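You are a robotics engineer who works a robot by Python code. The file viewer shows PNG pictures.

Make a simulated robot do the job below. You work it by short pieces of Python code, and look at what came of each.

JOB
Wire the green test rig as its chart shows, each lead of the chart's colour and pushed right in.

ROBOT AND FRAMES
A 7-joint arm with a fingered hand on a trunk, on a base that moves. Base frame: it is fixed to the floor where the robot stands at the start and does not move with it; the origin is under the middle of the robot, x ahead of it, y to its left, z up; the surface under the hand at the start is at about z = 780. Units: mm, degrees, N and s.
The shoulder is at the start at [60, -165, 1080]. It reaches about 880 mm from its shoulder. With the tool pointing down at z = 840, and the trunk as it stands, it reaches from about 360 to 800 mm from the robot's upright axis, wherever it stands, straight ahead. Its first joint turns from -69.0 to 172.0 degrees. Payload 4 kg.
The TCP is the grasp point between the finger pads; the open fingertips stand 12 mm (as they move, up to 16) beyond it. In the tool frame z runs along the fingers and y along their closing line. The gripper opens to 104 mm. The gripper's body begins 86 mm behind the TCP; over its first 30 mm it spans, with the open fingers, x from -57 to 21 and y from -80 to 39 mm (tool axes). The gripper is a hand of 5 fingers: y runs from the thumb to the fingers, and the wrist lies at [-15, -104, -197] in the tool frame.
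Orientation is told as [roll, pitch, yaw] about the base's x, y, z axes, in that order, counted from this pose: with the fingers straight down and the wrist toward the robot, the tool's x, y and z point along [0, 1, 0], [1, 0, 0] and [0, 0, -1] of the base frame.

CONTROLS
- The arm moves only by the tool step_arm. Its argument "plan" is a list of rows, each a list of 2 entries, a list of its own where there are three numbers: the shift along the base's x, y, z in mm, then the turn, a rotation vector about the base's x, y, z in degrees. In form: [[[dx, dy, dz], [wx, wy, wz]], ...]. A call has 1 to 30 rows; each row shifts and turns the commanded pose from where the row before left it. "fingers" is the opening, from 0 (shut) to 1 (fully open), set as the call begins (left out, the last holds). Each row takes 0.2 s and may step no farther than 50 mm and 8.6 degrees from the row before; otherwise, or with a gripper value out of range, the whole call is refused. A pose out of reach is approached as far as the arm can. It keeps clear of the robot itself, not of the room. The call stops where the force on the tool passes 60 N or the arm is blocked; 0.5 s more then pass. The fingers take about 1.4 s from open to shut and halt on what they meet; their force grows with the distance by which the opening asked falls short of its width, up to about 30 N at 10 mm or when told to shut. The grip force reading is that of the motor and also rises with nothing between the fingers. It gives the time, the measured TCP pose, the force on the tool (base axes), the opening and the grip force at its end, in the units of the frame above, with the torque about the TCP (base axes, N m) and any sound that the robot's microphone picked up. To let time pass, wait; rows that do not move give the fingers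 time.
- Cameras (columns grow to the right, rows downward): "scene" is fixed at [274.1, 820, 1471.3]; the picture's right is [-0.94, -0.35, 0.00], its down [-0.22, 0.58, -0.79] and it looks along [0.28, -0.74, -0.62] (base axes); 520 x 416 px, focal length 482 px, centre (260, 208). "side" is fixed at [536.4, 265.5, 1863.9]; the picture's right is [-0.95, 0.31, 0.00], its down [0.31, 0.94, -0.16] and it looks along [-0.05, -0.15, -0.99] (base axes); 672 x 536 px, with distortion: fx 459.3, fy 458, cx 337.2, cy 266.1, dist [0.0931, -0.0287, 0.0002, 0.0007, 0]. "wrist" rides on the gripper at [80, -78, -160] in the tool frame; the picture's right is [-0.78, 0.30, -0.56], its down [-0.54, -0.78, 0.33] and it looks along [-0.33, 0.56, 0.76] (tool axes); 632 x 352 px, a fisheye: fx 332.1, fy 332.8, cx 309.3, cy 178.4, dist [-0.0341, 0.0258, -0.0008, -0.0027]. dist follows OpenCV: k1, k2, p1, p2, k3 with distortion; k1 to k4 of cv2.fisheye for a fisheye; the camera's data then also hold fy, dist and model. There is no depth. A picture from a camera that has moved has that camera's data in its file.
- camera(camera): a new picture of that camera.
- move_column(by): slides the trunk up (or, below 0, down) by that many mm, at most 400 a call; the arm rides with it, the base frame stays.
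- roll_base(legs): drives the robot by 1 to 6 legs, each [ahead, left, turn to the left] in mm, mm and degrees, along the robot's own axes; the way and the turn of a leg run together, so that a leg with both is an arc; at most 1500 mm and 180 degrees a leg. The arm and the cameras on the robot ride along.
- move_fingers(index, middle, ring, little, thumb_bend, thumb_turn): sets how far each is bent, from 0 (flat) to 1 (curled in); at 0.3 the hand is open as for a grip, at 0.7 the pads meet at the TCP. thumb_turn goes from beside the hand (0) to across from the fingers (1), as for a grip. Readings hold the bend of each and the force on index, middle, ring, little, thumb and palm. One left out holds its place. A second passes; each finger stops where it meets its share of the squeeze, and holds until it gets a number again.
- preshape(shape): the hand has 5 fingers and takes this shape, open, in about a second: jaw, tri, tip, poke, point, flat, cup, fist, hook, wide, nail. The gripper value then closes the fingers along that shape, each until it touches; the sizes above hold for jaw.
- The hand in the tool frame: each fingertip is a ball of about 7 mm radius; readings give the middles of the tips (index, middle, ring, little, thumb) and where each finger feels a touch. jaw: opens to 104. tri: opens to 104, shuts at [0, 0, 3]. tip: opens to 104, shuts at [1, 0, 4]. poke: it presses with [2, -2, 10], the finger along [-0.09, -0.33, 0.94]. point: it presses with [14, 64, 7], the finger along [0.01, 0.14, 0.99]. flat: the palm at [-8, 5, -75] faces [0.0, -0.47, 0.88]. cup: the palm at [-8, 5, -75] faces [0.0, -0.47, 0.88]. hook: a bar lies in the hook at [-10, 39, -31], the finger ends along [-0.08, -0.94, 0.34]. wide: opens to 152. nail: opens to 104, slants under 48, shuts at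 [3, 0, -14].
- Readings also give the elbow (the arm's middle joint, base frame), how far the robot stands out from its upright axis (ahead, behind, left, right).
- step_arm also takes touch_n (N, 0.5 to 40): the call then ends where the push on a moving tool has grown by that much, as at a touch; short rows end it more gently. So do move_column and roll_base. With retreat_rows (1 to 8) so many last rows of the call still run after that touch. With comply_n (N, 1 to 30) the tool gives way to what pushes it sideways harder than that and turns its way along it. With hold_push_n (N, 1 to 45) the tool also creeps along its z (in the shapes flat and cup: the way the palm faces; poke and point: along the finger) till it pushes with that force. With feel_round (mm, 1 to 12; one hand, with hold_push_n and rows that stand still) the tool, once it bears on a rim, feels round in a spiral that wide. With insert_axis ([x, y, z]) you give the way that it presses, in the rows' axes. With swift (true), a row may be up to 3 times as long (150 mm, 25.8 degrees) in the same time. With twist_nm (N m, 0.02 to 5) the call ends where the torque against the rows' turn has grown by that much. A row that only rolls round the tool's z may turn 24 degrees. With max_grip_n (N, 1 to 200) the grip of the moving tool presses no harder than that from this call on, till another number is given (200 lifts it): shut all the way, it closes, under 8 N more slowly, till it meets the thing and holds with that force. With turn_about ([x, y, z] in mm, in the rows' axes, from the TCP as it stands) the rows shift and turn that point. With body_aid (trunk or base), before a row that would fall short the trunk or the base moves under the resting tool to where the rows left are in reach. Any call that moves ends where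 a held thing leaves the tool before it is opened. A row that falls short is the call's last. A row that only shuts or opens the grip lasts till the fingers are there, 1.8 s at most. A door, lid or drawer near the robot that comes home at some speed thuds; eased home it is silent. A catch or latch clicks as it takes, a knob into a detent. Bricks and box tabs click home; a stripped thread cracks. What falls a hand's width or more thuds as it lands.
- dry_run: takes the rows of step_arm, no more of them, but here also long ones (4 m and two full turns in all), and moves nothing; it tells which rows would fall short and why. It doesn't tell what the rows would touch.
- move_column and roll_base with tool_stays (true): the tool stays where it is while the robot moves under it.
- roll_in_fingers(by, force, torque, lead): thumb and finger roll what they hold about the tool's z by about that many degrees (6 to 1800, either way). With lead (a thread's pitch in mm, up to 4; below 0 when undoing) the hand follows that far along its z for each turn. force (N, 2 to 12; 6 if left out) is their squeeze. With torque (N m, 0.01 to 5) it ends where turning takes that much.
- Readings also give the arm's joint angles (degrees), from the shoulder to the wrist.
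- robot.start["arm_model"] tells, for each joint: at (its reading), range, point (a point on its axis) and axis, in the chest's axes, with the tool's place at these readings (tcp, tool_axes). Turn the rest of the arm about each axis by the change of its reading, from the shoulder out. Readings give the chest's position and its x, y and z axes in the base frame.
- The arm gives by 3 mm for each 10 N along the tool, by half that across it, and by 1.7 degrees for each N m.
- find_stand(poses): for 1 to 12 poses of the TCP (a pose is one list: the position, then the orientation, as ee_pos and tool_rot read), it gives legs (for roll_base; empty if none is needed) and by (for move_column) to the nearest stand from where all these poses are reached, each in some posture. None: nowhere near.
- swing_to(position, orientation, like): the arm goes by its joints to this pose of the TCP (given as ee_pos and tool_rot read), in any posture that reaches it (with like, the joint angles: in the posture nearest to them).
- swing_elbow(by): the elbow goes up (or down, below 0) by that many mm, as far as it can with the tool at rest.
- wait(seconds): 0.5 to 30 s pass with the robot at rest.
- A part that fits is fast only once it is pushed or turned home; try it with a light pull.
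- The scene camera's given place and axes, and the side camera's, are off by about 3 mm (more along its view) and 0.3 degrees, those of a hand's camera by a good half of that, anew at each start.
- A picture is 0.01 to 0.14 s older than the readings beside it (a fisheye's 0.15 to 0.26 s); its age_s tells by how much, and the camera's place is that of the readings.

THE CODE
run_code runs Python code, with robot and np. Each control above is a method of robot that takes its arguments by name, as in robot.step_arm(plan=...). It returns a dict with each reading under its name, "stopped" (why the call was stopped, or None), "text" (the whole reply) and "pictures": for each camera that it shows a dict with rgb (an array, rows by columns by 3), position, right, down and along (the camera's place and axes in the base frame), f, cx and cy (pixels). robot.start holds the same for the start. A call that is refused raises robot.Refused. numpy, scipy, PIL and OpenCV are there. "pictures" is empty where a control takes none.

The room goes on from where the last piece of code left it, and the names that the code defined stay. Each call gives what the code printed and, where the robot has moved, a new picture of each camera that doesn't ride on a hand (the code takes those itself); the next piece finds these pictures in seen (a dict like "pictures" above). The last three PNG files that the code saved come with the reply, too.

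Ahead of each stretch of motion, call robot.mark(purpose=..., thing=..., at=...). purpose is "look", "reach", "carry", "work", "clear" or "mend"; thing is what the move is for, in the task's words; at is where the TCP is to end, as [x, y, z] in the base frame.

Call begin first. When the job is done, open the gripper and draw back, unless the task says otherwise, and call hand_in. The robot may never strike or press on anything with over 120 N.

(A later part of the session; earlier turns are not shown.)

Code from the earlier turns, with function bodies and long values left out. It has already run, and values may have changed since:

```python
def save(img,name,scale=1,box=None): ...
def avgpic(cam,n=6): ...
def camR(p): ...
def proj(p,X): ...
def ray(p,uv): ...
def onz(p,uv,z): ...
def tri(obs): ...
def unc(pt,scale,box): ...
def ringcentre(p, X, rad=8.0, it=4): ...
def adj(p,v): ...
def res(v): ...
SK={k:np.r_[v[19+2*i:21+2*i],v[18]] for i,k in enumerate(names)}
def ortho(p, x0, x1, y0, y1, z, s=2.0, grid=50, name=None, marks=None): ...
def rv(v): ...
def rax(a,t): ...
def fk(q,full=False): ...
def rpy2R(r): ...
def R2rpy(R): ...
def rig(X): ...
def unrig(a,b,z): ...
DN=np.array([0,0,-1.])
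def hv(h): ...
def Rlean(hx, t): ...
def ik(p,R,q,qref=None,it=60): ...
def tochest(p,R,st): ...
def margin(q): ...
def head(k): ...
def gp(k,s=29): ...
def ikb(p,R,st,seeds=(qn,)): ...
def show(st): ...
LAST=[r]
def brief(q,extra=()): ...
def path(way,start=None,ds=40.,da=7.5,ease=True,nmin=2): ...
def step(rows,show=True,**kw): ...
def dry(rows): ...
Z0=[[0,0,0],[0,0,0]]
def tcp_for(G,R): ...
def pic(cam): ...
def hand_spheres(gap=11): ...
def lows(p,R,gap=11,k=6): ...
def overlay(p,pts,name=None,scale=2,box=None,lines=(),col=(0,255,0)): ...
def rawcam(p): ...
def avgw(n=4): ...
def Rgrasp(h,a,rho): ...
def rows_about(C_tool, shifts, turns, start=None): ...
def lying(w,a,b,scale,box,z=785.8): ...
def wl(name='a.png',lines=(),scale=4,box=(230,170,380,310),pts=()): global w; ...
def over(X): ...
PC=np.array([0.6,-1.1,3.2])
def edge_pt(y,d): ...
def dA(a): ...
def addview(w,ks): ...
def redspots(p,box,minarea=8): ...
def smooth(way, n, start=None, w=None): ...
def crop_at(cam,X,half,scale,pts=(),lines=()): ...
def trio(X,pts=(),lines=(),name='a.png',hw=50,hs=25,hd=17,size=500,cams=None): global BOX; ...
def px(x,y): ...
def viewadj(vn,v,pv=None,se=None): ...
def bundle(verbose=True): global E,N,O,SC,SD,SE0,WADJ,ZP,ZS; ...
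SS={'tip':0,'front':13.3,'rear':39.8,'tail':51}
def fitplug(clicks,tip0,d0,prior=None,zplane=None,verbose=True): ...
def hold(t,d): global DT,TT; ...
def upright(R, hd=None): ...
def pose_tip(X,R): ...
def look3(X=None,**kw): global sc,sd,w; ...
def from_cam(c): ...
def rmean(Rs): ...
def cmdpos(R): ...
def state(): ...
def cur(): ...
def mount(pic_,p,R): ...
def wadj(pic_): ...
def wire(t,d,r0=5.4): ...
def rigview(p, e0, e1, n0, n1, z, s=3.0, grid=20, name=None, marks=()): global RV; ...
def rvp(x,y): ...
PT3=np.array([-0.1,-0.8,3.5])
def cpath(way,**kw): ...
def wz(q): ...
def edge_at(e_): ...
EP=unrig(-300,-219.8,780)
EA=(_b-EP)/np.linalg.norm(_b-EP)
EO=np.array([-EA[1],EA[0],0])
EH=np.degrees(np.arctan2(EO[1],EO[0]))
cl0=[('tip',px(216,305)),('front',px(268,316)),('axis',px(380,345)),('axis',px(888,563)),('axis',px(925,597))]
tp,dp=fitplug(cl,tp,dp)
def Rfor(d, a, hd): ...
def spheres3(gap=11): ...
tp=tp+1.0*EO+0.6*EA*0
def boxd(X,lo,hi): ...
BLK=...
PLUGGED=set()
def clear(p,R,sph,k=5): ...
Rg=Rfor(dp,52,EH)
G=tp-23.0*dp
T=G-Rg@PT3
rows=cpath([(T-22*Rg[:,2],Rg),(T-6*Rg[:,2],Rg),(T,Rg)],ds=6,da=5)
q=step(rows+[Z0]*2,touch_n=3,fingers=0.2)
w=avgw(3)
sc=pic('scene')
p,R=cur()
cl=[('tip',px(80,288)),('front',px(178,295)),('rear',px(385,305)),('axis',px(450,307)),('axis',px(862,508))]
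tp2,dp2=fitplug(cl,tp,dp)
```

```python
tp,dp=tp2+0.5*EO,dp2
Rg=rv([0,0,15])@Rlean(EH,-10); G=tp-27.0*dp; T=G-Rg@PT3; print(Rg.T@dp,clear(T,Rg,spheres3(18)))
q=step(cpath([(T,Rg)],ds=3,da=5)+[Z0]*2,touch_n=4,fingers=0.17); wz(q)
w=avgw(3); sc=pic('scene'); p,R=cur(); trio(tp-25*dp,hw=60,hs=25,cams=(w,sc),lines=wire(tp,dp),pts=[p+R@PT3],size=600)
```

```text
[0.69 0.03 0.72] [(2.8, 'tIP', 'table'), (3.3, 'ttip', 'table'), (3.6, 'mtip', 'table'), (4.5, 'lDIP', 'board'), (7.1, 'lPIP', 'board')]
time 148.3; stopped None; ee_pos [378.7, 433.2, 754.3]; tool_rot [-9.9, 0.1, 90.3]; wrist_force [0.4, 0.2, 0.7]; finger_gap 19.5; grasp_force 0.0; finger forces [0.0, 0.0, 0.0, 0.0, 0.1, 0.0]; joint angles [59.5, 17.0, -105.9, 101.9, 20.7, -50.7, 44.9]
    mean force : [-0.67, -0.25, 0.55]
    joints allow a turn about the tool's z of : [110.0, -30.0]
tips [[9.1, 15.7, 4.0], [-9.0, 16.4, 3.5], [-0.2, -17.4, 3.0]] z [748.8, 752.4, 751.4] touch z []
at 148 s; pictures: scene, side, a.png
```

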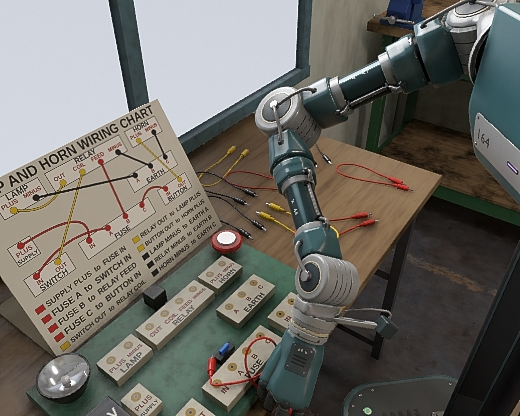

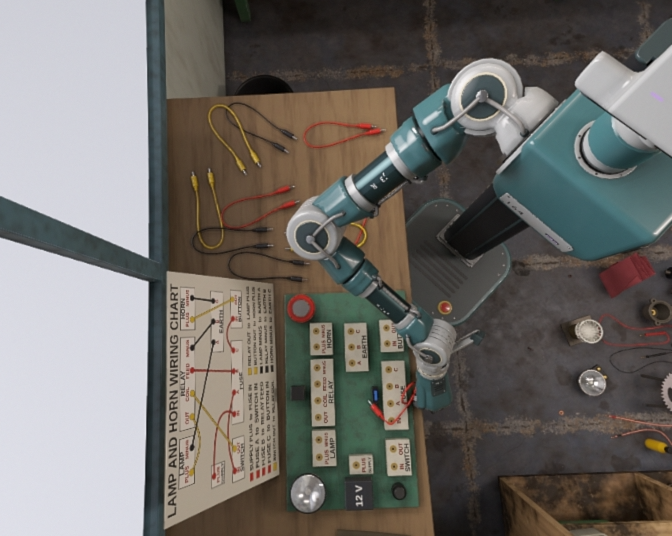

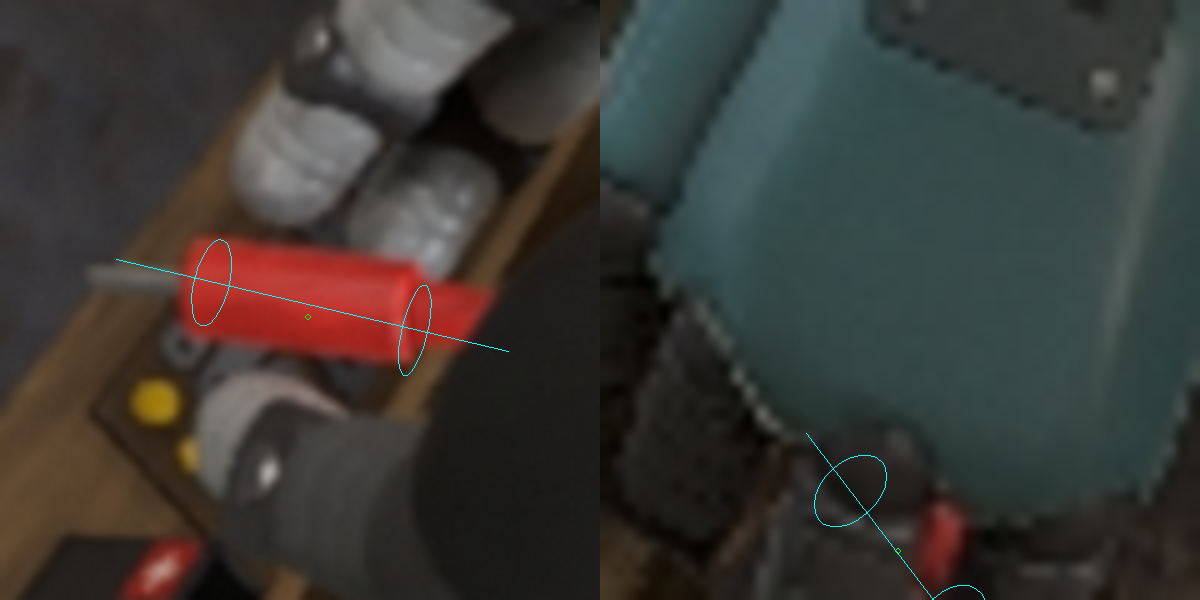

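```python
p,R=cur(); sh=R@np.array([0.72,0,-0.69])*3.5+R@dA(46)*1.5
q=step([[sh.round(2).tolist(),[0,0,0]],Z0],show=False)
q=step([Z0]*3,fingers=0.0,max_grip_n=13); wz(q)
w=avgw(3); sc=pic('scene'); p,R=cur(); trio(p+R@PT3,hw=60,hs=25,cams=(w,sc),pts=[p+R@PT3],size=600)
```

```text
time 150.9; stopped None; ee_pos [373.9, 434.0, 755.5]; tool_rot [-9.8, 0.1, 90.3]; wrist_force [0.3, 0.9, 0.1]; finger_gap 0.1; grasp_force 13.4; finger forces [0.1, 0.1, 0.1, 0.1, 0.1, 0.0]; joint angles [59.3, 16.7, -105.7, 102.3, 20.6, -51.4, 45.1]
    mean force : [0.0, 0.07, 0.06]
    joints allow a turn about the tool's z of : [110.0, -30.0]
tips [[8.5, 2.7, 3.6], [-9.2, -1.5, 5.0], [0.3, -3.7, 3.7]] z [750.5, 752.1, 751.8] touch z []
at 152 s; pictures: scene, side, a.png
```

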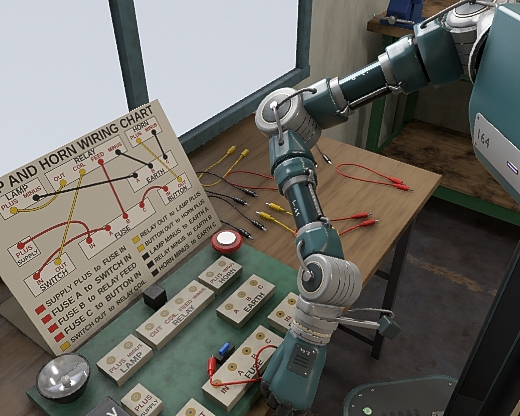

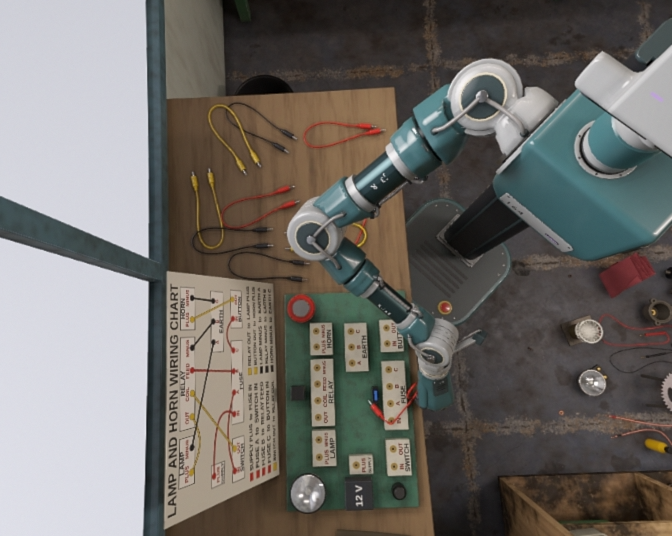

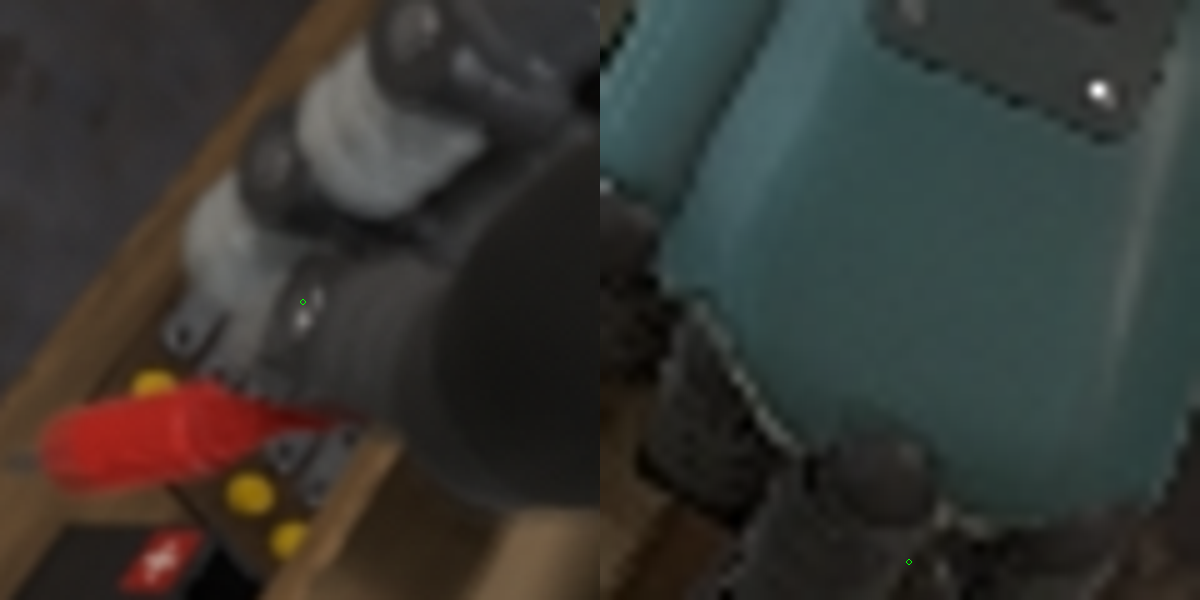

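```python
w=pic('wrist'); sc=pic('scene'); sd=pic('side')
from PIL import Image
Image.fromarray(w['rgb']).resize((1264,704),Image.LANCZOS).save('w.png')
Image.fromarray(sc['rgb']).resize((1300,1040),Image.LANCZOS).save('sc.png')
Image.fromarray(sd['rgb']).resize((1344,1072),Image.LANCZOS).save('sd.png')
print(LAST[0]['text'])
```

```text
time: 150.9
ee_pos: [373.9, 434.0, 755.5]
tool_rot: [-9.8, 0.1, 90.3]
wrist_force: [0.3, 0.9, 0.1]
mean force: [0.0, 0.07, 0.06]
wrist_torque: [-0.01, -0.03, 0.0]
finger_gap: 0.1
grasp_force: 13.4
shape: tri
bend: [0.69, 0.72, 0.96, 0.97, 0.7, 1.0]
finger forces: [0.1, 0.1, 0.1, 0.1, 0.1, 0.0]
fingertips: [[8.5, 2.7, 3.6], [-9.2, -1.5, 5.0], [-25.0, -6.9, -56.9], [-36.8, -8.1, -63.7], [0.3, -3.7, 3.7]]
joint angles: [59.3, 16.7, -105.7, 102.3, 20.6, -51.4, 45.1]
elbow: [503.4, 61.1, 1047.9]
joints allow a turn about the tool's z of: [110.0, -30.0]
trunk travel left (down, up): [-718.0, 192.0]
robot x, y, heading: [87.4, 117.6, 28.2]
stands out: [453.0, 240.0, 240.0, 309.0]
chest position: [90.6, 118.9, 1222.2]
chest axes: [[0.8828, 0.4698, -0.0023], [-0.4698, 0.8828, 0.0011], [0.0026, 0.0001, 1.0]]
at 154 s; pictures: w.png, sc.png, sd.png
```

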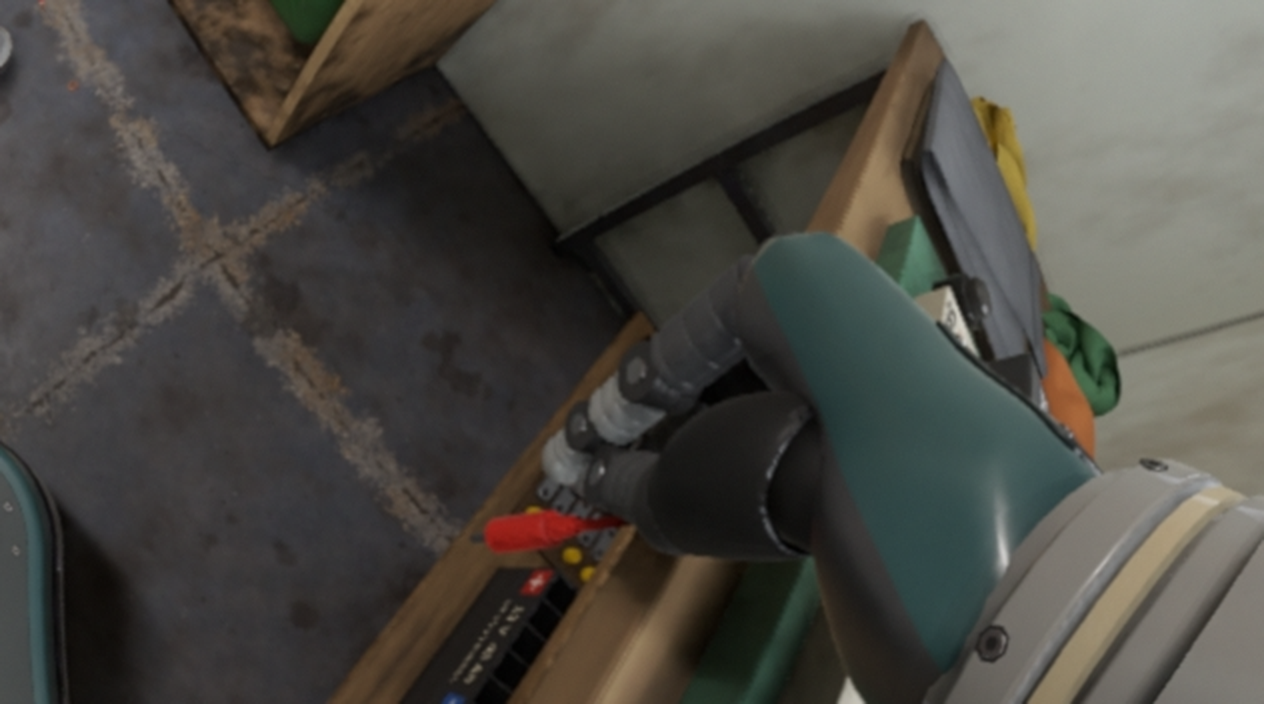

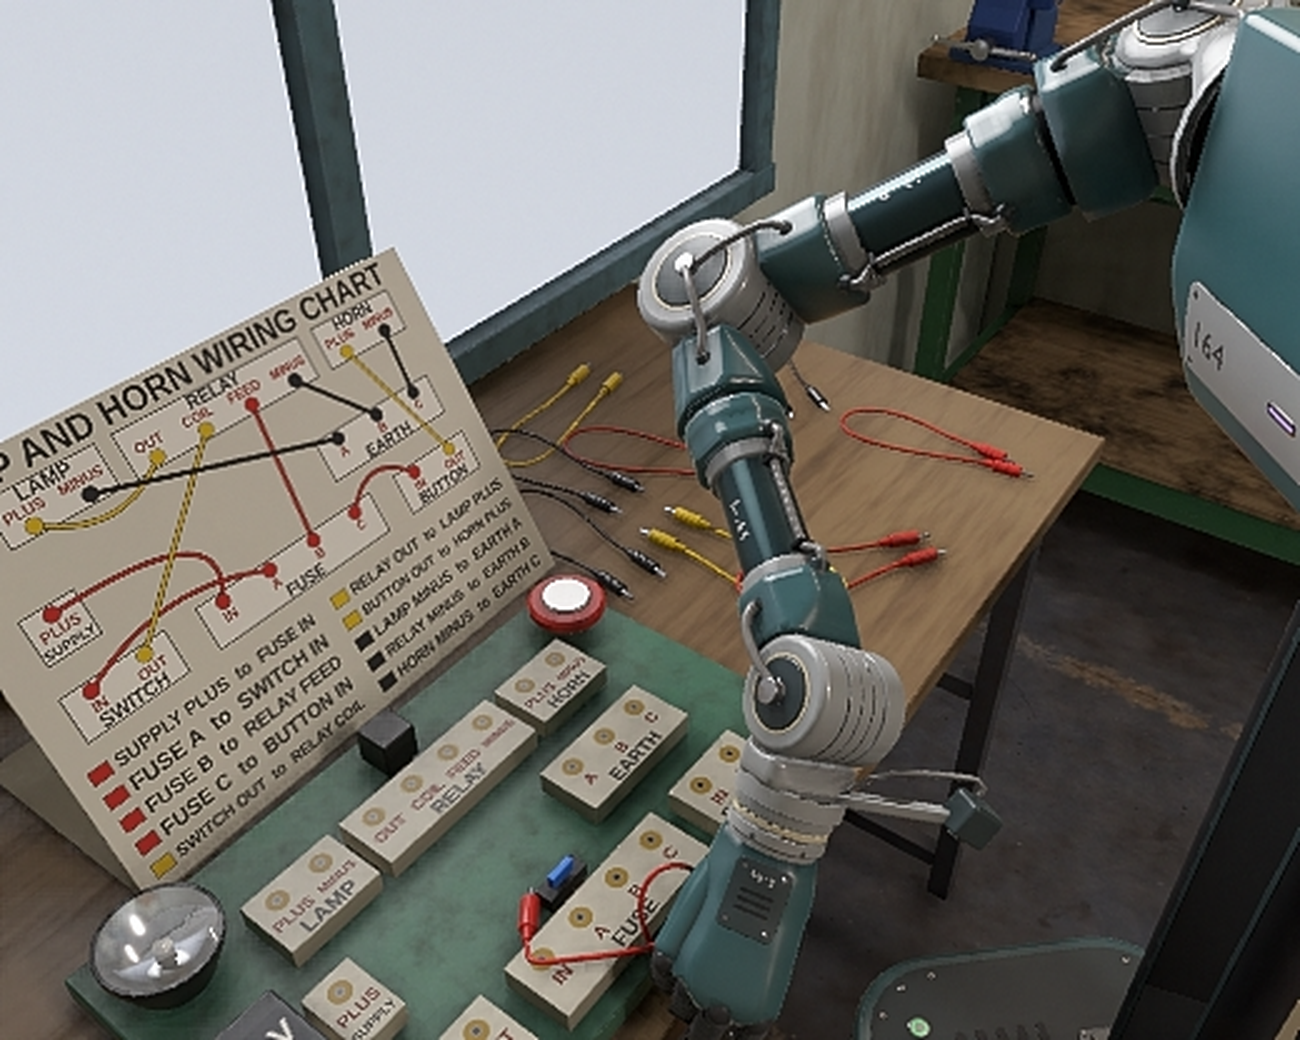

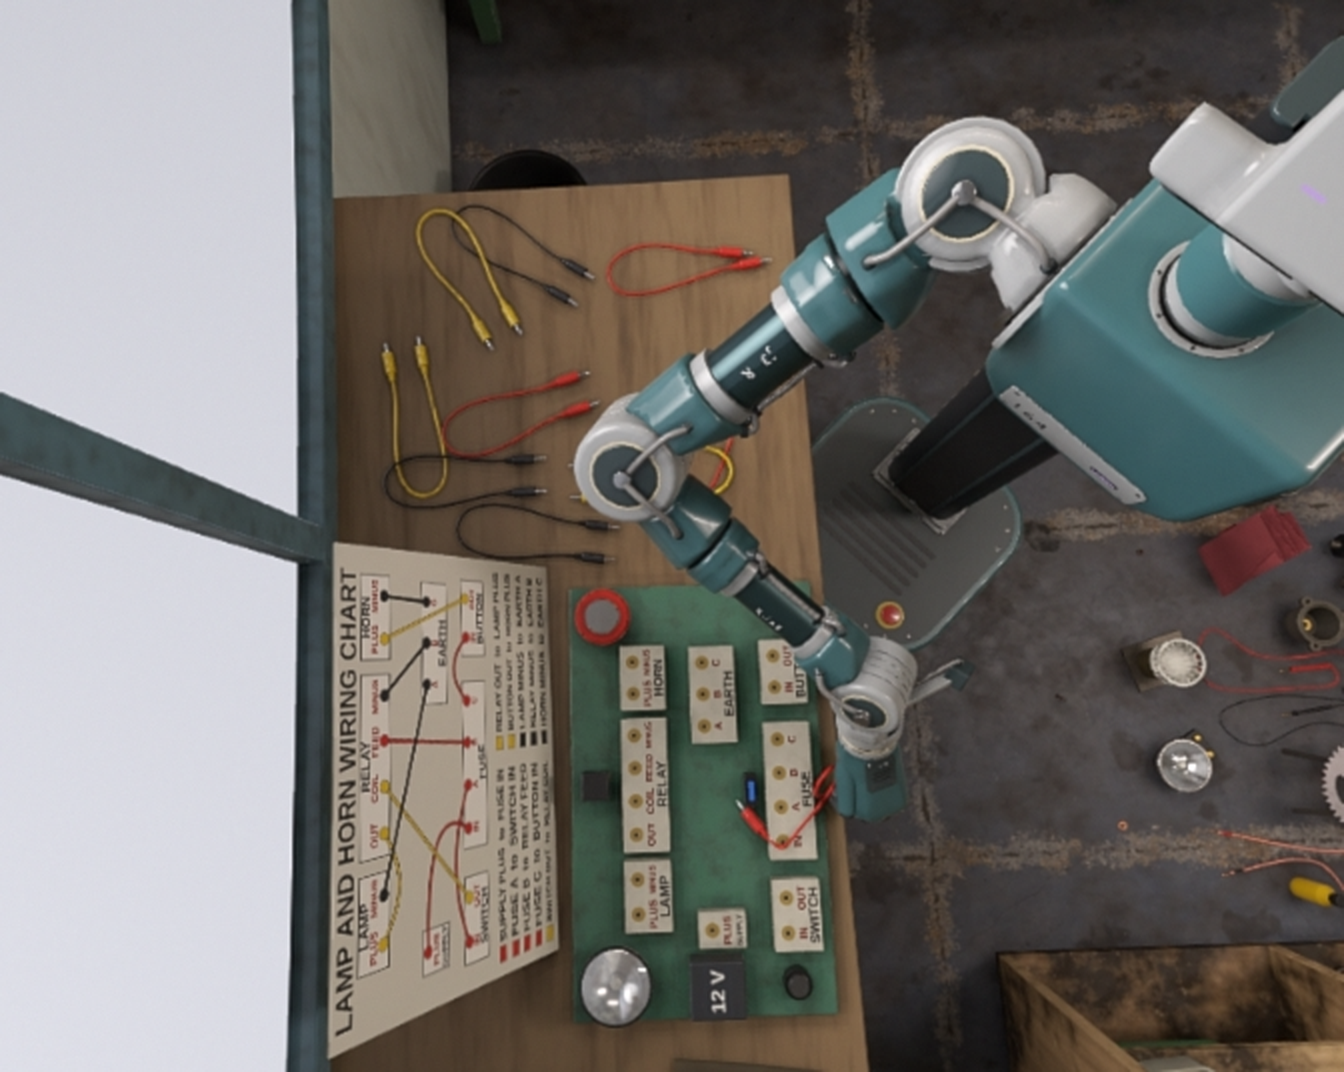

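```python
print(SS,PC,PT3,EP,EO,EA,BLK)
p,R=cur(); print(p,rig(p),(p-EP)@EO)
w=avgw(4); W0=w
X=p+np.array([0,0,-25.])
im=Image.fromarray(w['rgb']).crop((210,180,370,320)).resize((1120,980),Image.BICUBIC); im.save('a.png')
```

```text
{'tip': 0, 'front': 13.3, 'rear': 39.8, 'tail': 51} [ 0.6 -1.1  3.2] [-0.1 -0.8  3.5] [281.9    5.41 780.  ] [-0.97  0.25  0.  ] [0.25 0.97 0.  ] {'board': ((-87, -207.5, 780), (372, 72, 802)), 'HORN': ((-17, -35.5, 802), (52, 14.2, 819.4)), 'RELAY': ((62, -35.5, 802), (203, 14.2, 819.4)), 'LAMP': ((212, -35.5, 802), (283, 14.2, 819.4)), 'EARTH': ((-15, -113.7, 802), (90, -64, 819.4)), 'SUPPLY': ((263, -113.7, 802), (303, -64, 819.4)), 'BUTTON': ((-20, -193.8, 802), (50, -144, 819.4)), 'FUSE': ((71, -193.8, 802), (215, -144, 819.4)), 'SWITCH': ((235, -193.8, 802), (306, -144, 819.4)), '12V': ((305, -112, 802), (368, -50, 835)), 'relaycube': ((117, 27, 802), (147, 57, 832)), 'fuse': ((123, -134, 802), (161, -118, 822)), 'knob': ((321, -181, 802), (351, -151, 827)), 'button': ((-67, -181, 802), (-37, -151, 825)), 'horn': ((-82, 2, 802), (-22, 62, 833)), 'lamp': ((290, -13, 802), (365, 62, 845))}
[373.64 434.09 755.26] [ 137.2  -252.04  755.26] 20.51087790124374
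at 157 s; pictures: a.png
```

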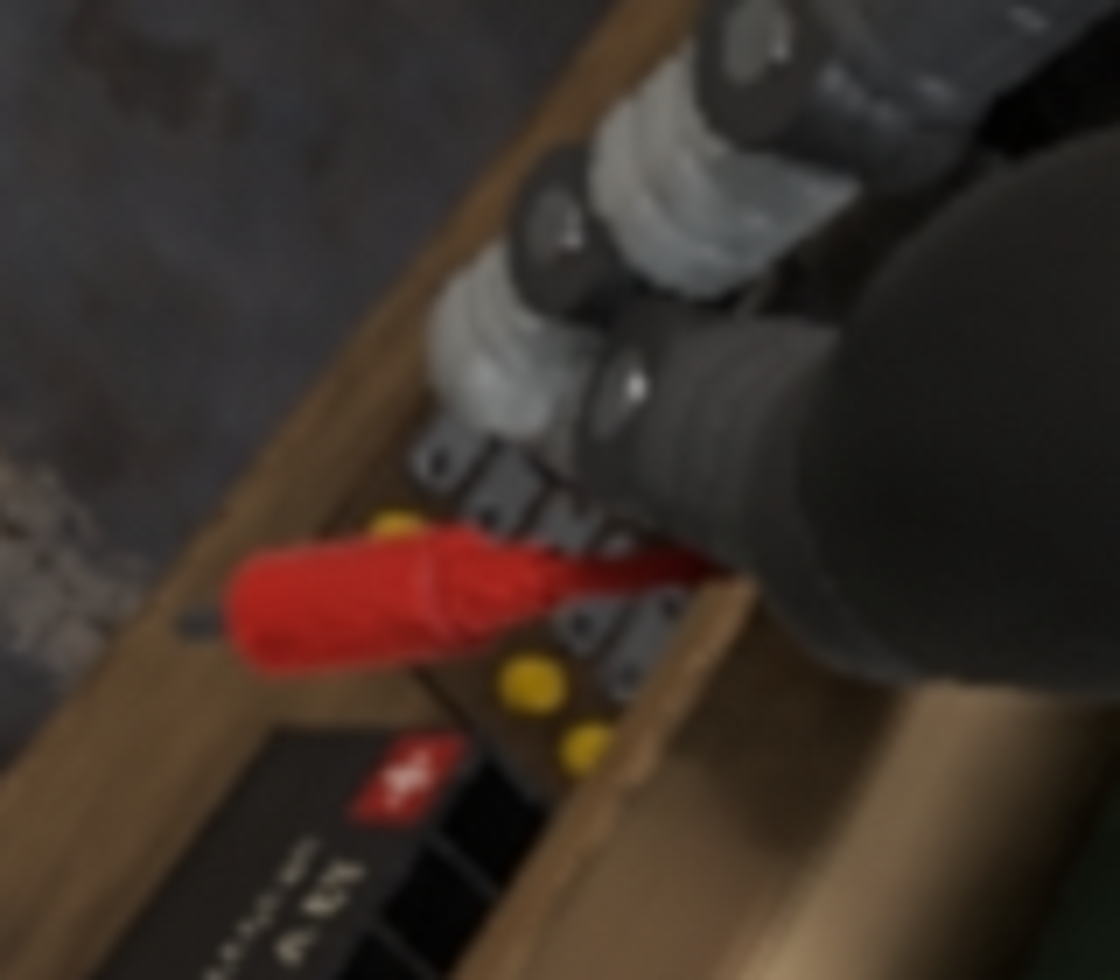

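```python
c0=lambda x,y:(W0,np.array([210+(x+.5)/7-.5,180+(y+.5)/7-.5]))
CL0=[('tip',c0(188,622)),('front',c0(280,611)),('rear',c0(470,585)),('tail',c0(555,578))]
# along the ray: where would it be for given distances
for k,c in CL0:
    r=ray(*c)[0]
    for dist in (200,215,230,245,260):
        X=W0['position']+r*dist; print(k,dist,rig(X).round(1),'out %.1f'%((X-EP)@EO))
print('width px',(672-552)/7,(640-525)/7, 'dist for 11mm',11*332/16.5)
t,d=fitplug(CL0,unrig(135,-236,695),DN)
print(rig(t),(t-EP)@EO)
```

```text
tip 200 [ 105.3 -259.3  728.3] out 28.6
tip 215 [ 110.7 -253.9  715.4] out 23.1
tip 230 [ 116.2 -248.6  702.5] out 17.7
tip 245 [ 121.7 -243.3  689.6] out 12.2
tip 260 [ 127.1 -238.   676.6] out 6.8
front 200 [ 110.6 -255.1  732.5] out 24.3
front 215 [ 116.5 -249.5  719.9] out 18.5
front 230 [ 122.3 -243.8  707.3] out 12.7
front 245 [ 128.2 -238.2  694.7] out 6.9
front 260 [ 134.1 -232.6  682. ] out 1.1
rear 200 [ 121.3 -246.9  741.9] out 15.8
rear 215 [ 127.9 -240.7  730. ] out 9.4
rear 230 [ 134.6 -234.4  718.1] out 3.0
rear 245 [ 141.3 -228.2  706.2] out -3.4
rear 260 [ 147.9 -222.   694.3] out -9.8
tail 200 [ 125.5 -243.1  746.4] out 11.9
tail 215 [ 132.5 -236.6  734.9] out 5.2
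tail 230 [ 139.5 -230.1  723.3] out -1.5
tail 245 [ 146.5 -223.5  711.7] out -8.2
tail 260 [ 153.5 -217.   700.2] out -14.9
width px 17.142857142857142 16.428571428571427 dist for 11mm 221.33333333333334
tip [392.79 425.44 660.39] dir [-0.26 -0.22 -0.94] | tool: tip [-2.65 -8.47 96.76] a 64.6 b -12.6 grip from tip 82.7 axis off pinch [-37.92  10.64  20.66] | sd [ 9.55  5.42 18.8   3.71  7.76] rms 0.56
[ 134.27 -231.23  660.39] -0.2204872288959474
at 157 s; pictures: none, as the robot has not moved
```

```python
G=edge_at(128)+7*EO; G[2]=714
Rg=Rlean(165,-50); pg=G-Rg@PT3
pre=pg-45*Rg[:,2]
p,R=cur()
way=[(p+18*EO+[0,0,2],rmean([R,R,R,Rg]) if False else R),(pre,Rg)]
rows,poses=path(way,start=(p,R),ds=25,da=6)
print(len(rows),pre,rig(pre))
for pp,RR in poses[::2]: print(rig(pp).round(),clear(pp,RR,spheres3(30),3))
print(clear(pg,Rg,spheres3(11),6))
d=dry(rows+[[(45*Rg[:,2]).tolist(),[0,0,0]]])
print({k:v for k,v in d.items() if k!='text'})
```

```text
9 [348.45 431.54 745.1 ] [ 127.68 -275.5   745.1 ]
[ 137. -252.  755.] [(5.7, 'tIP', 'table'), (5.9, 'ttip', 'table'), (7.1, 'rDIP', 'table')]
[ 136. -271.  757.] [(21.8, 'rDIP', 'table'), (24.8, 'lDIP', 'table'), (25.6, 'ttip', 'table')]
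[ 135. -275.  757.] [(29.9, 'mtip', 'table'), (30.4, 'ttip', 'table'), (32.8, 'rDIP', 'table')]
[ 133. -276.  754.] [(29.7, 'mtip', 'table'), (32.9, 'ttip', 'table'), (39.3, 'mDIP', 'table')]
[ 129. -276.  747.] [(28.2, 'mtip', 'table'), (33.8, 'ttip', 'table'), (38.9, 'mDIP', 'table')]
[(8.0, 'lPIP', 'table'), (9.8, 'lDIP', 'table'), (11.4, 'rDIP', 'table'), (11.7, 'rPIP', 'table'), (15.3, 'mDIP', 'table'), (21.9, 'mPIP', 'table')]
DRY: every row is in reach
fingertips at the last pose, as now bent (base frame): [[379.0, 424.0, 707.0], [391.0, 418.0, 724.0], [348.0, 427.0, 779.0], [351.0, 426.0, 791.0], [385.0, 423.0, 717.0]]
{'stopped': None, 'every row is in reach': '', 'fingertips at the last pose, as now bent (base frame)': [[379.0, 424.0, 707.0], [391.0, 418.0, 724.0], [348.0, 427.0, 779.0], [351.0, 426.0, 791.0], [385.0, 423.0, 717.0]], 'pictures': {}}
at 159 s; pictures: scene, side
```

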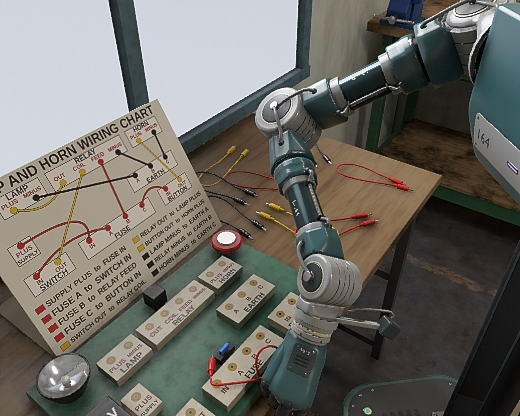

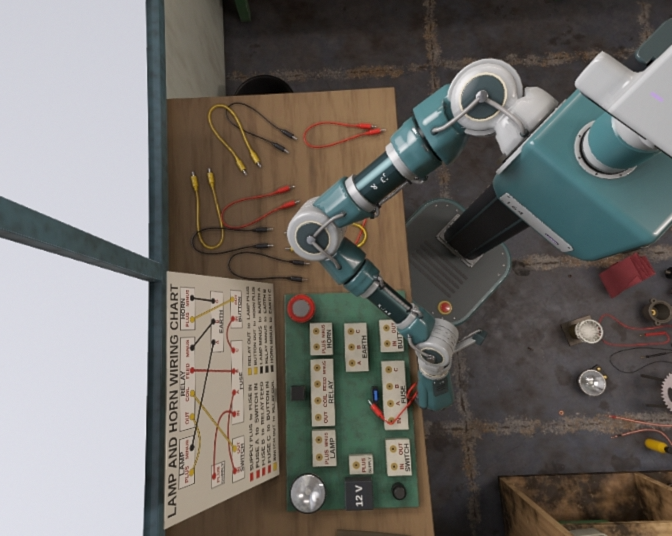

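```python
robot.mark(purpose='mend',thing='red lead hanging over the table edge',at=pre.tolist())
q=step([[[0,0,0],[0,0,0]]]+rows+Z0,fingers=0.3)
w=avgw(4); W1=w; sc=pic('scene'); sd=pic('side')
Image.fromarray(w['rgb']).resize((1264,704),Image.LANCZOS).save('w.png')
```

```text
Traceback (most recent call last):
  File "code81", line 2, in <module>
    q=step([[[0,0,0],[0,0,0]]]+rows+Z0,fingers=0.3)
  File "code11", line 29, in step
    q=robot.step_arm(plan=rows[i:i+30],**kw); LAST[0]=q
Refused: a row must be a list of 2 entries
at 159 s; pictures: none, as the robot has not moved
```

```python
print(Z0)
ZZ=[[[0,0,0],[0,0,0]],[[0,0,0],[0,0,0]]]
q=step(rows+ZZ,fingers=0.3)
w=avgw(4); W1=w; sc=pic('scene'); sd=pic('side')
Image.fromarray(w['rgb']).resize((1264,704),Image.LANCZOS).save('w.png')
```

```text
[[0, 0, 0], [0, 0, 0]]
time 163.2; stopped None; ee_pos [349.1, 431.6, 746.3]; tool_rot [-50.0, -0.2, 75.5]; wrist_force [-0.1, 0.0, 0.1]; finger_gap 29.8; grasp_force 0.0; finger forces [0.1, 0.1, 0.0, 0.1, 0.1, 0.1]; joint angles [44.9, -4.5, -113.9, 89.2, -12.2, -97.4, 48.4]
    mean force : [0.22, -0.21, -0.27]
    joints allow a turn about the tool's z of : [50.0, -130.0]
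at 164 s; pictures: scene, side, w.png
```

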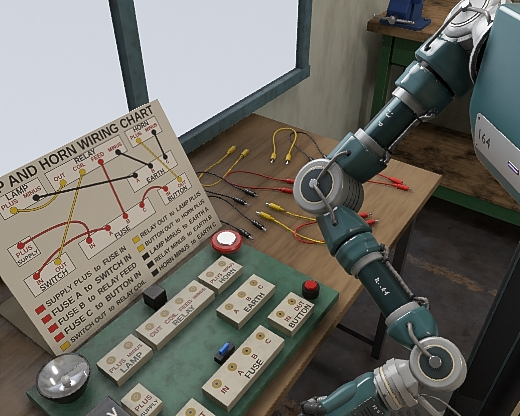

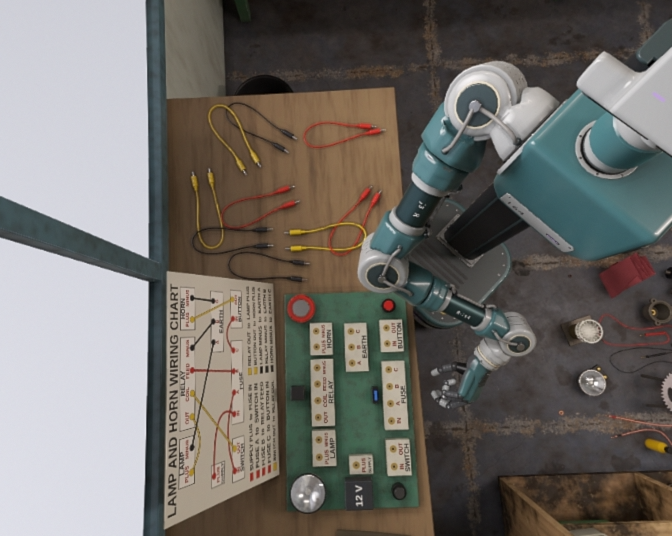

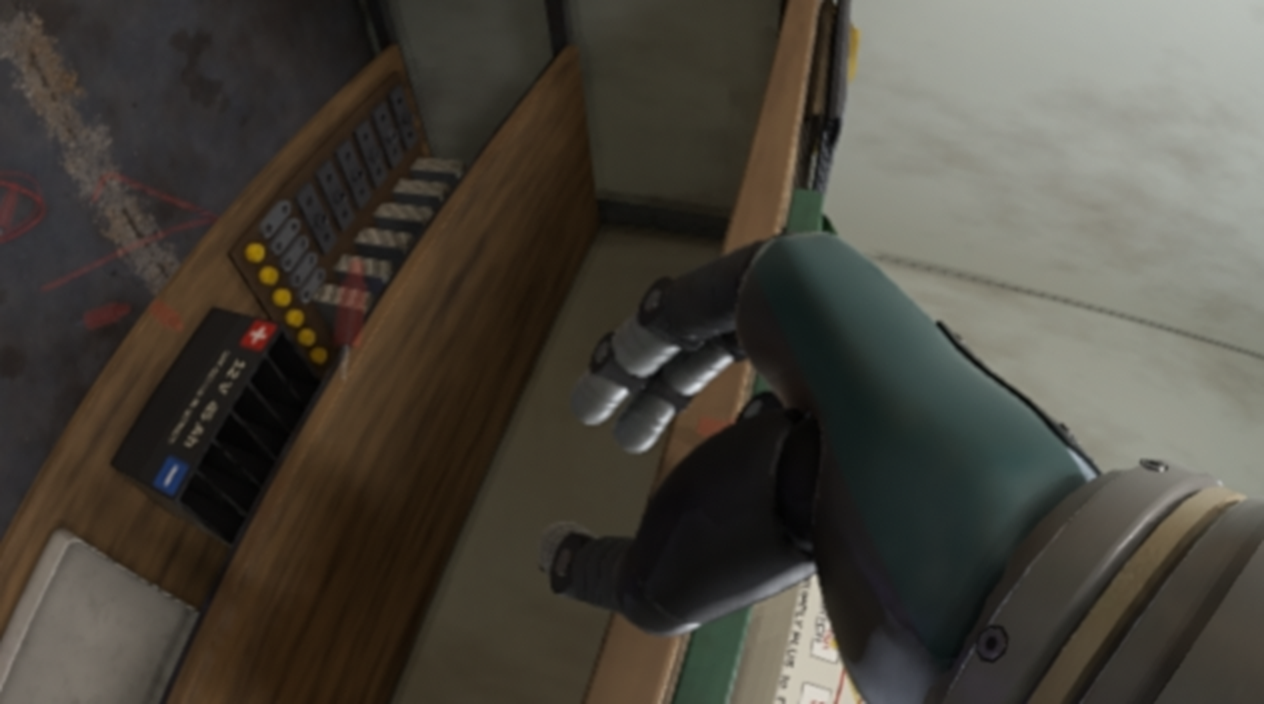

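```python
q=robot.wait(seconds=0.5); LAST[0]=q; print(q['text'][-300:])
w=avgw(4); sc=pic('scene'); sd=pic('side')
Image.fromarray(w['rgb']).resize((1264,704),Image.LANCZOS).save('w.png')
Image.fromarray(sd['rgb']).crop((380,250,672,536)).resize((1168,1144),Image.LANCZOS).save('sd.png')
Image.fromarray(sc['rgb']).crop((300,216,520,416)).resize((880,800),Image.LANCZOS).save('sc.png')
```

```text
1, -97.4, 48.4]
elbow: [400.7, 149.4, 978.6]
trunk travel left (down, up): [-718.0, 192.0]
robot x, y, heading: [87.4, 117.6, 28.2]
stands out: [416.0, 240.0, 240.0, 240.0]
chest position: [88.6, 120.1, 1222.2]
chest axes: [[0.8828, 0.4698, -0.0018], [-0.4698, 0.8828, 0.0003], [0.0017, 0.0006, 1.0]]
at 165 s; pictures: scene, side, w.png, sd.png, sc.png
```

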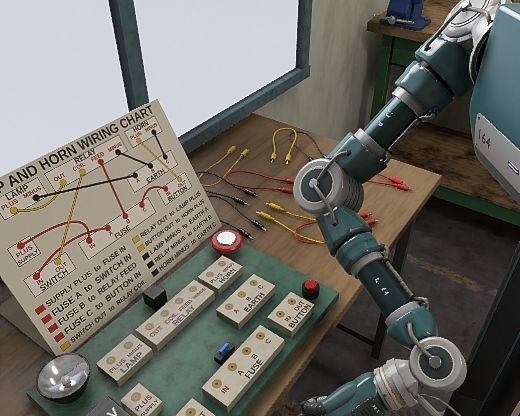

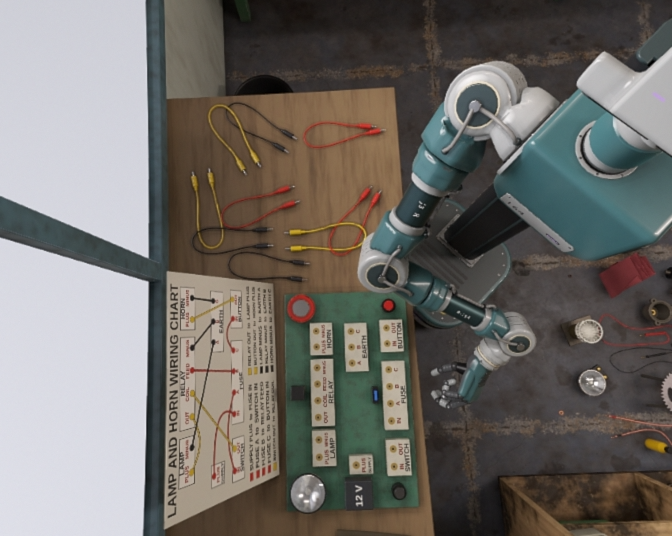

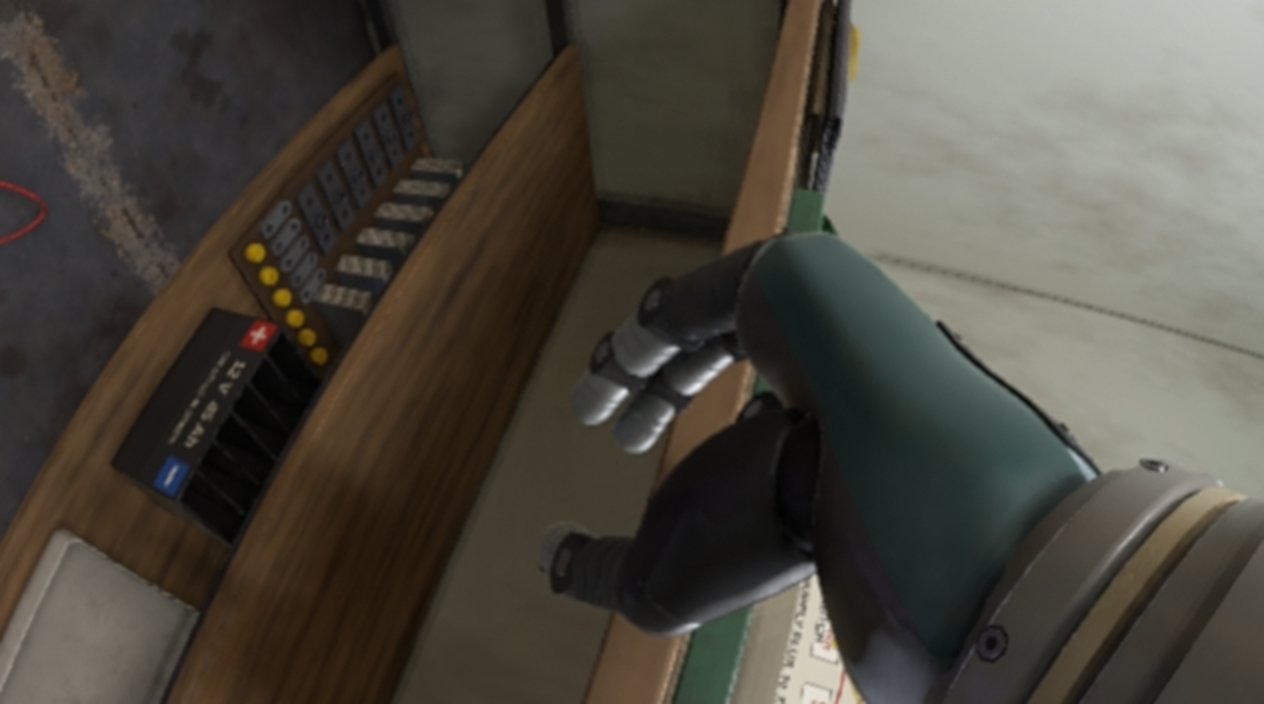

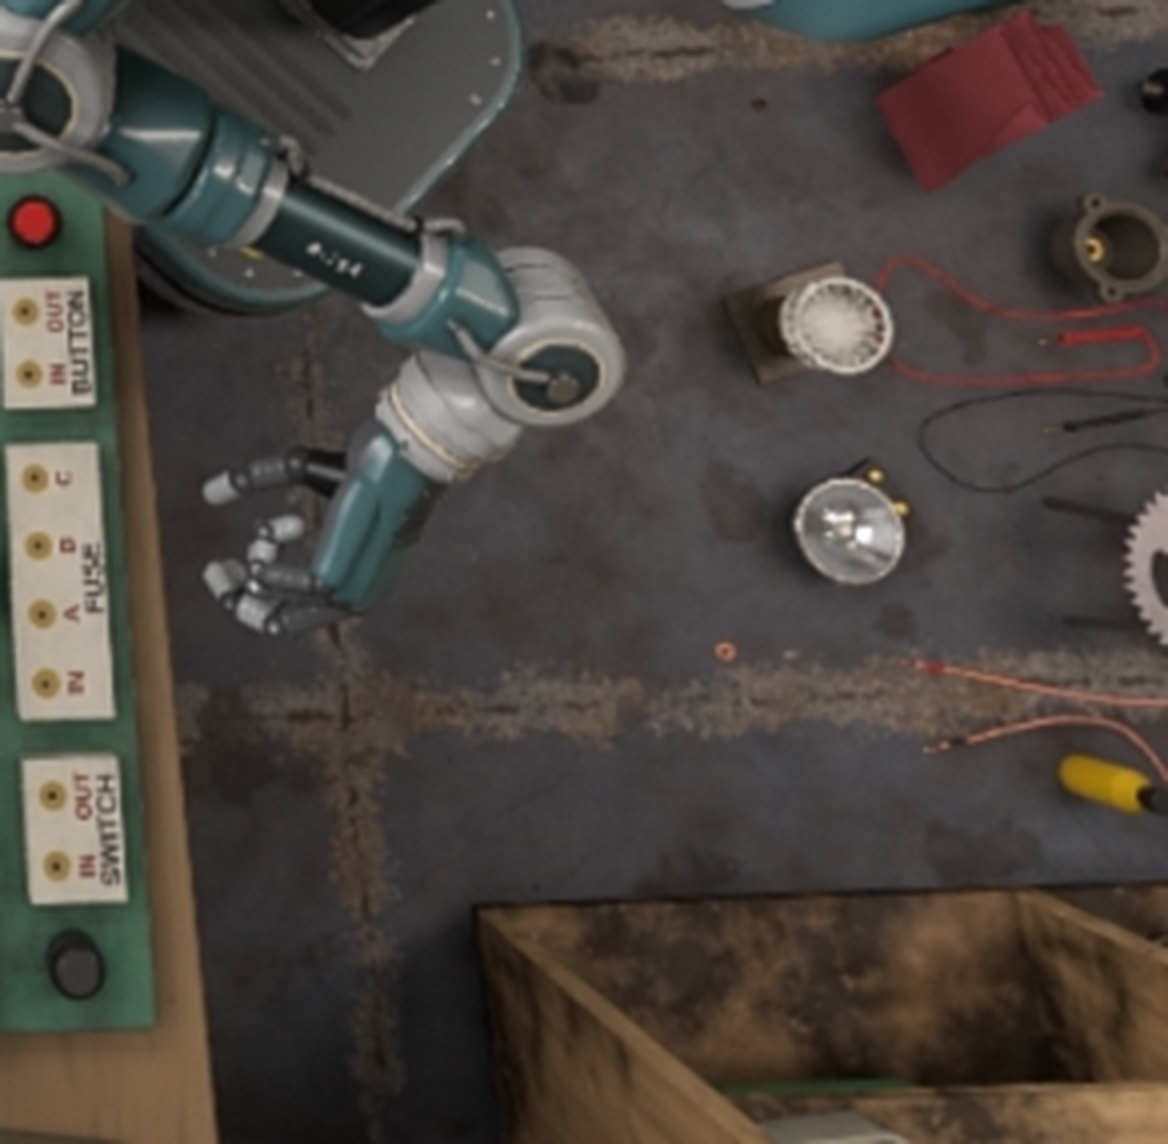

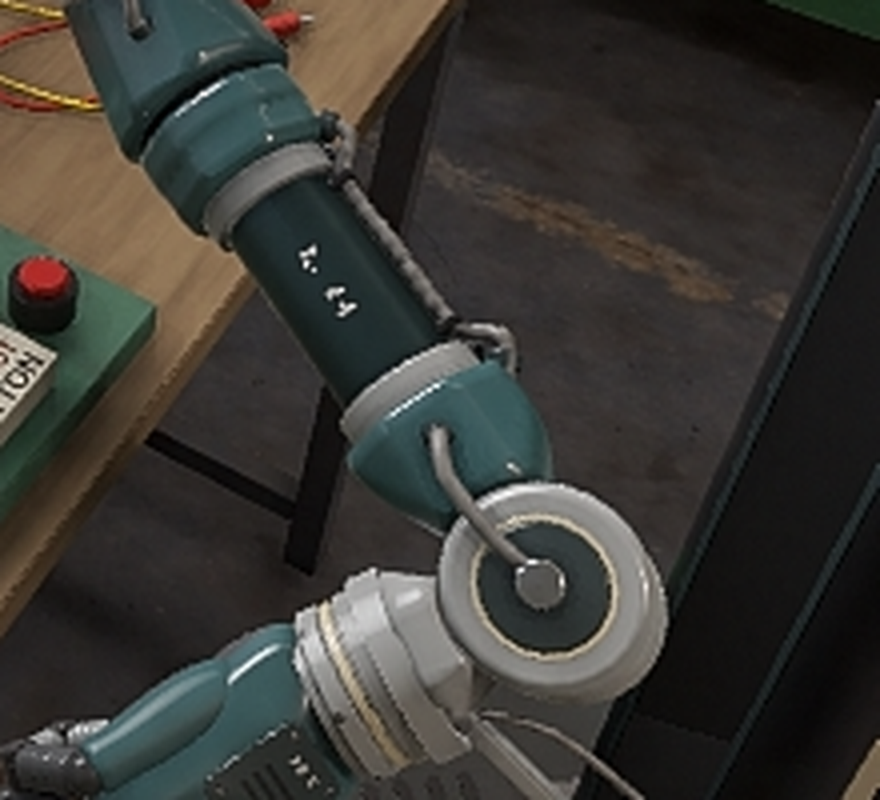

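```python
for uv in [(22,105),(0,92),(0,120)]:
    X=onz(w,uv,2)[0]; print(uv,X.round(),rig(X).round(),'out %.0f'%((X-EP)@EO))
# low shelf front edge
for uv in [(0,268),(70,155),(197,23)]:
    print(uv,[ (z,rig(onz(w,uv,z)[0]).round()[:2].tolist()) for z in (100,200,300,400)])
for uv in [(85,350),(175,178),(285,23)]:
    print(uv,[ (z,rig(onz(w,uv,z)[0]).round()[:2].tolist()) for z in (400,500,550,600)])
Image.fromarray(W0['rgb']).resize((1264,704),Image.LANCZOS).save('w0.png')
print(rig(w['position']),rig(W0['position']), rig([87.4,117.6,0]))
```

```text
(22, 105) [490. 557.   2.] [ 288. -175.    2.] out -61
(0, 92) [420. 549.   2.] [ 260. -240.    2.] out 5
(0, 120) [456. 498.   2.] [ 222. -191.    2.] out -43
(0, 268) [(100, [-28.0, -18.0]), (200, [-18.0, -80.0]), (300, [-7.0, -142.0]), (400, [3.0, -204.0])]
(70, 155) [(100, [283.0, -28.0]), (200, [248.0, -89.0]), (300, [214.0, -150.0]), (400, [179.0, -210.0])]
(197, 23) [(100, [897.0, -30.0]), (200, [773.0, -90.0]), (300, [650.0, -150.0]), (400, [526.0, -211.0])]
(85, 350) [(400, [-47.0, 15.0]), (500, [-24.0, -103.0]), (550, [-12.0, -162.0]), (600, [-0.0, -222.0])]
(175, 178) [(400, [319.0, 9.0]), (500, [248.0, -108.0]), (550, [213.0, -166.0]), (600, [178.0, -225.0])]
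(285, 23) [(400, [945.0, -7.0]), (500, [714.0, -120.0]), (550, [598.0, -176.0]), (600, [483.0, -232.0])]
[  44.29 -446.19  789.62] [  32.38 -330.01  900.6 ] [-246.9  -437.97    0.  ]
at 165 s; pictures: w0.png
```

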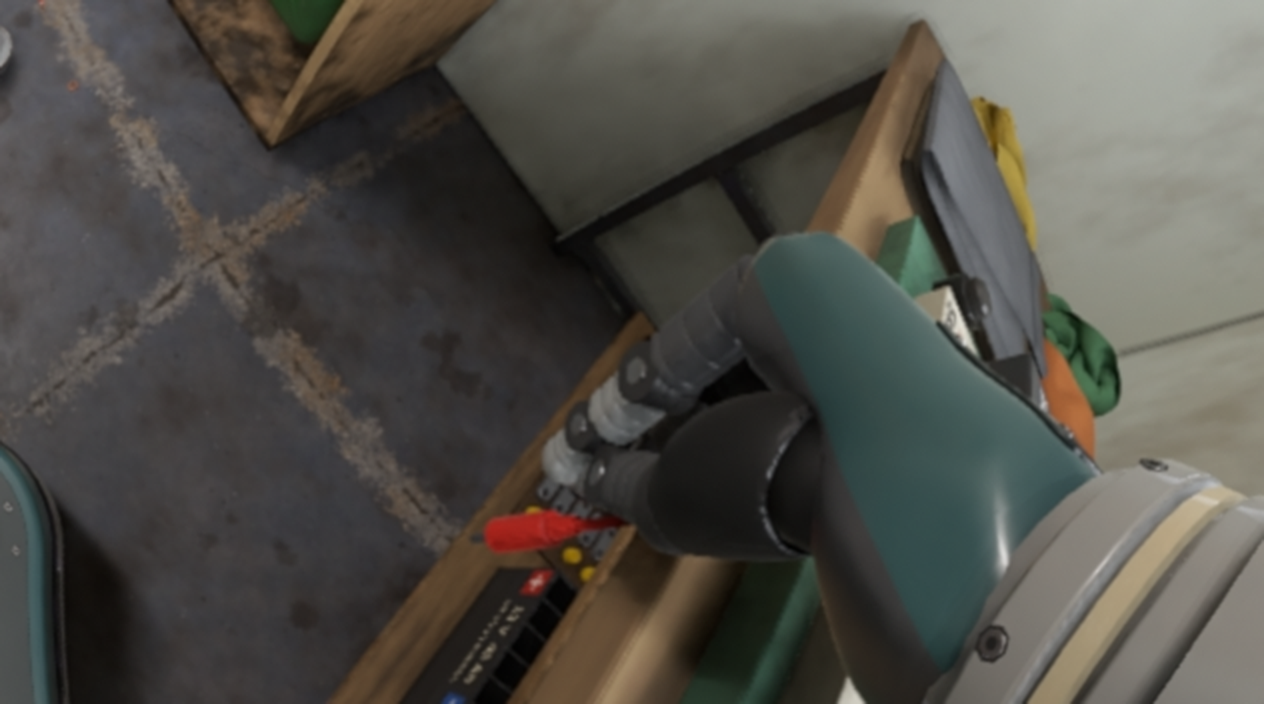

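```python
PN=np.array([3,0,-14.])
G=gp('R1b',32)+[-0.2,-2,0]; h=head('R1b'); print(G,h)
Rg=Rlean(h,40); pg=G+[0,0,2.5]-Rg@PN
pre=pg+[0,0,35]
p,R=cur()
way=[(p+[-15,-10,90],Rlean(167,-35)),(np.array([400,250,930.]),Rlean(172,-5)),(pre+[-10,30,50],Rlean(h,33)),(pre,Rg)]
rows,poses=path(way,start=(p,R),ds=42,da=7.5)
print(len(rows))
print(min([clear(pp,RR,hand_spheres(21),1)[0] for pp,RR in poses]))
d=dry(rows+[[[0,0,-35],[0,0,0]]])
```

```text
[551.55 -80.53 786.  ] -178.3787488291326
19
(21.4, 'itip', 'table')
DRY: would fall short: row 8 (row 8: joint 4 at its end (1 is at the shoulder); short by 12.0 mm and 1.0 degrees; another posture of the arm reaches the last pose; with body_aid the robot looks for a place from which the rows are in reach)
fingertips at the last pose, as now bent (base frame): [[535.0, -58.0, 779.0], [549.0, -59.0, 768.0], [600.0, -86.0, 804.0], [612.0, -87.0, 801.0], [544.0, -105.0, 774.0]]
at 165 s; pictures: scene, side
```

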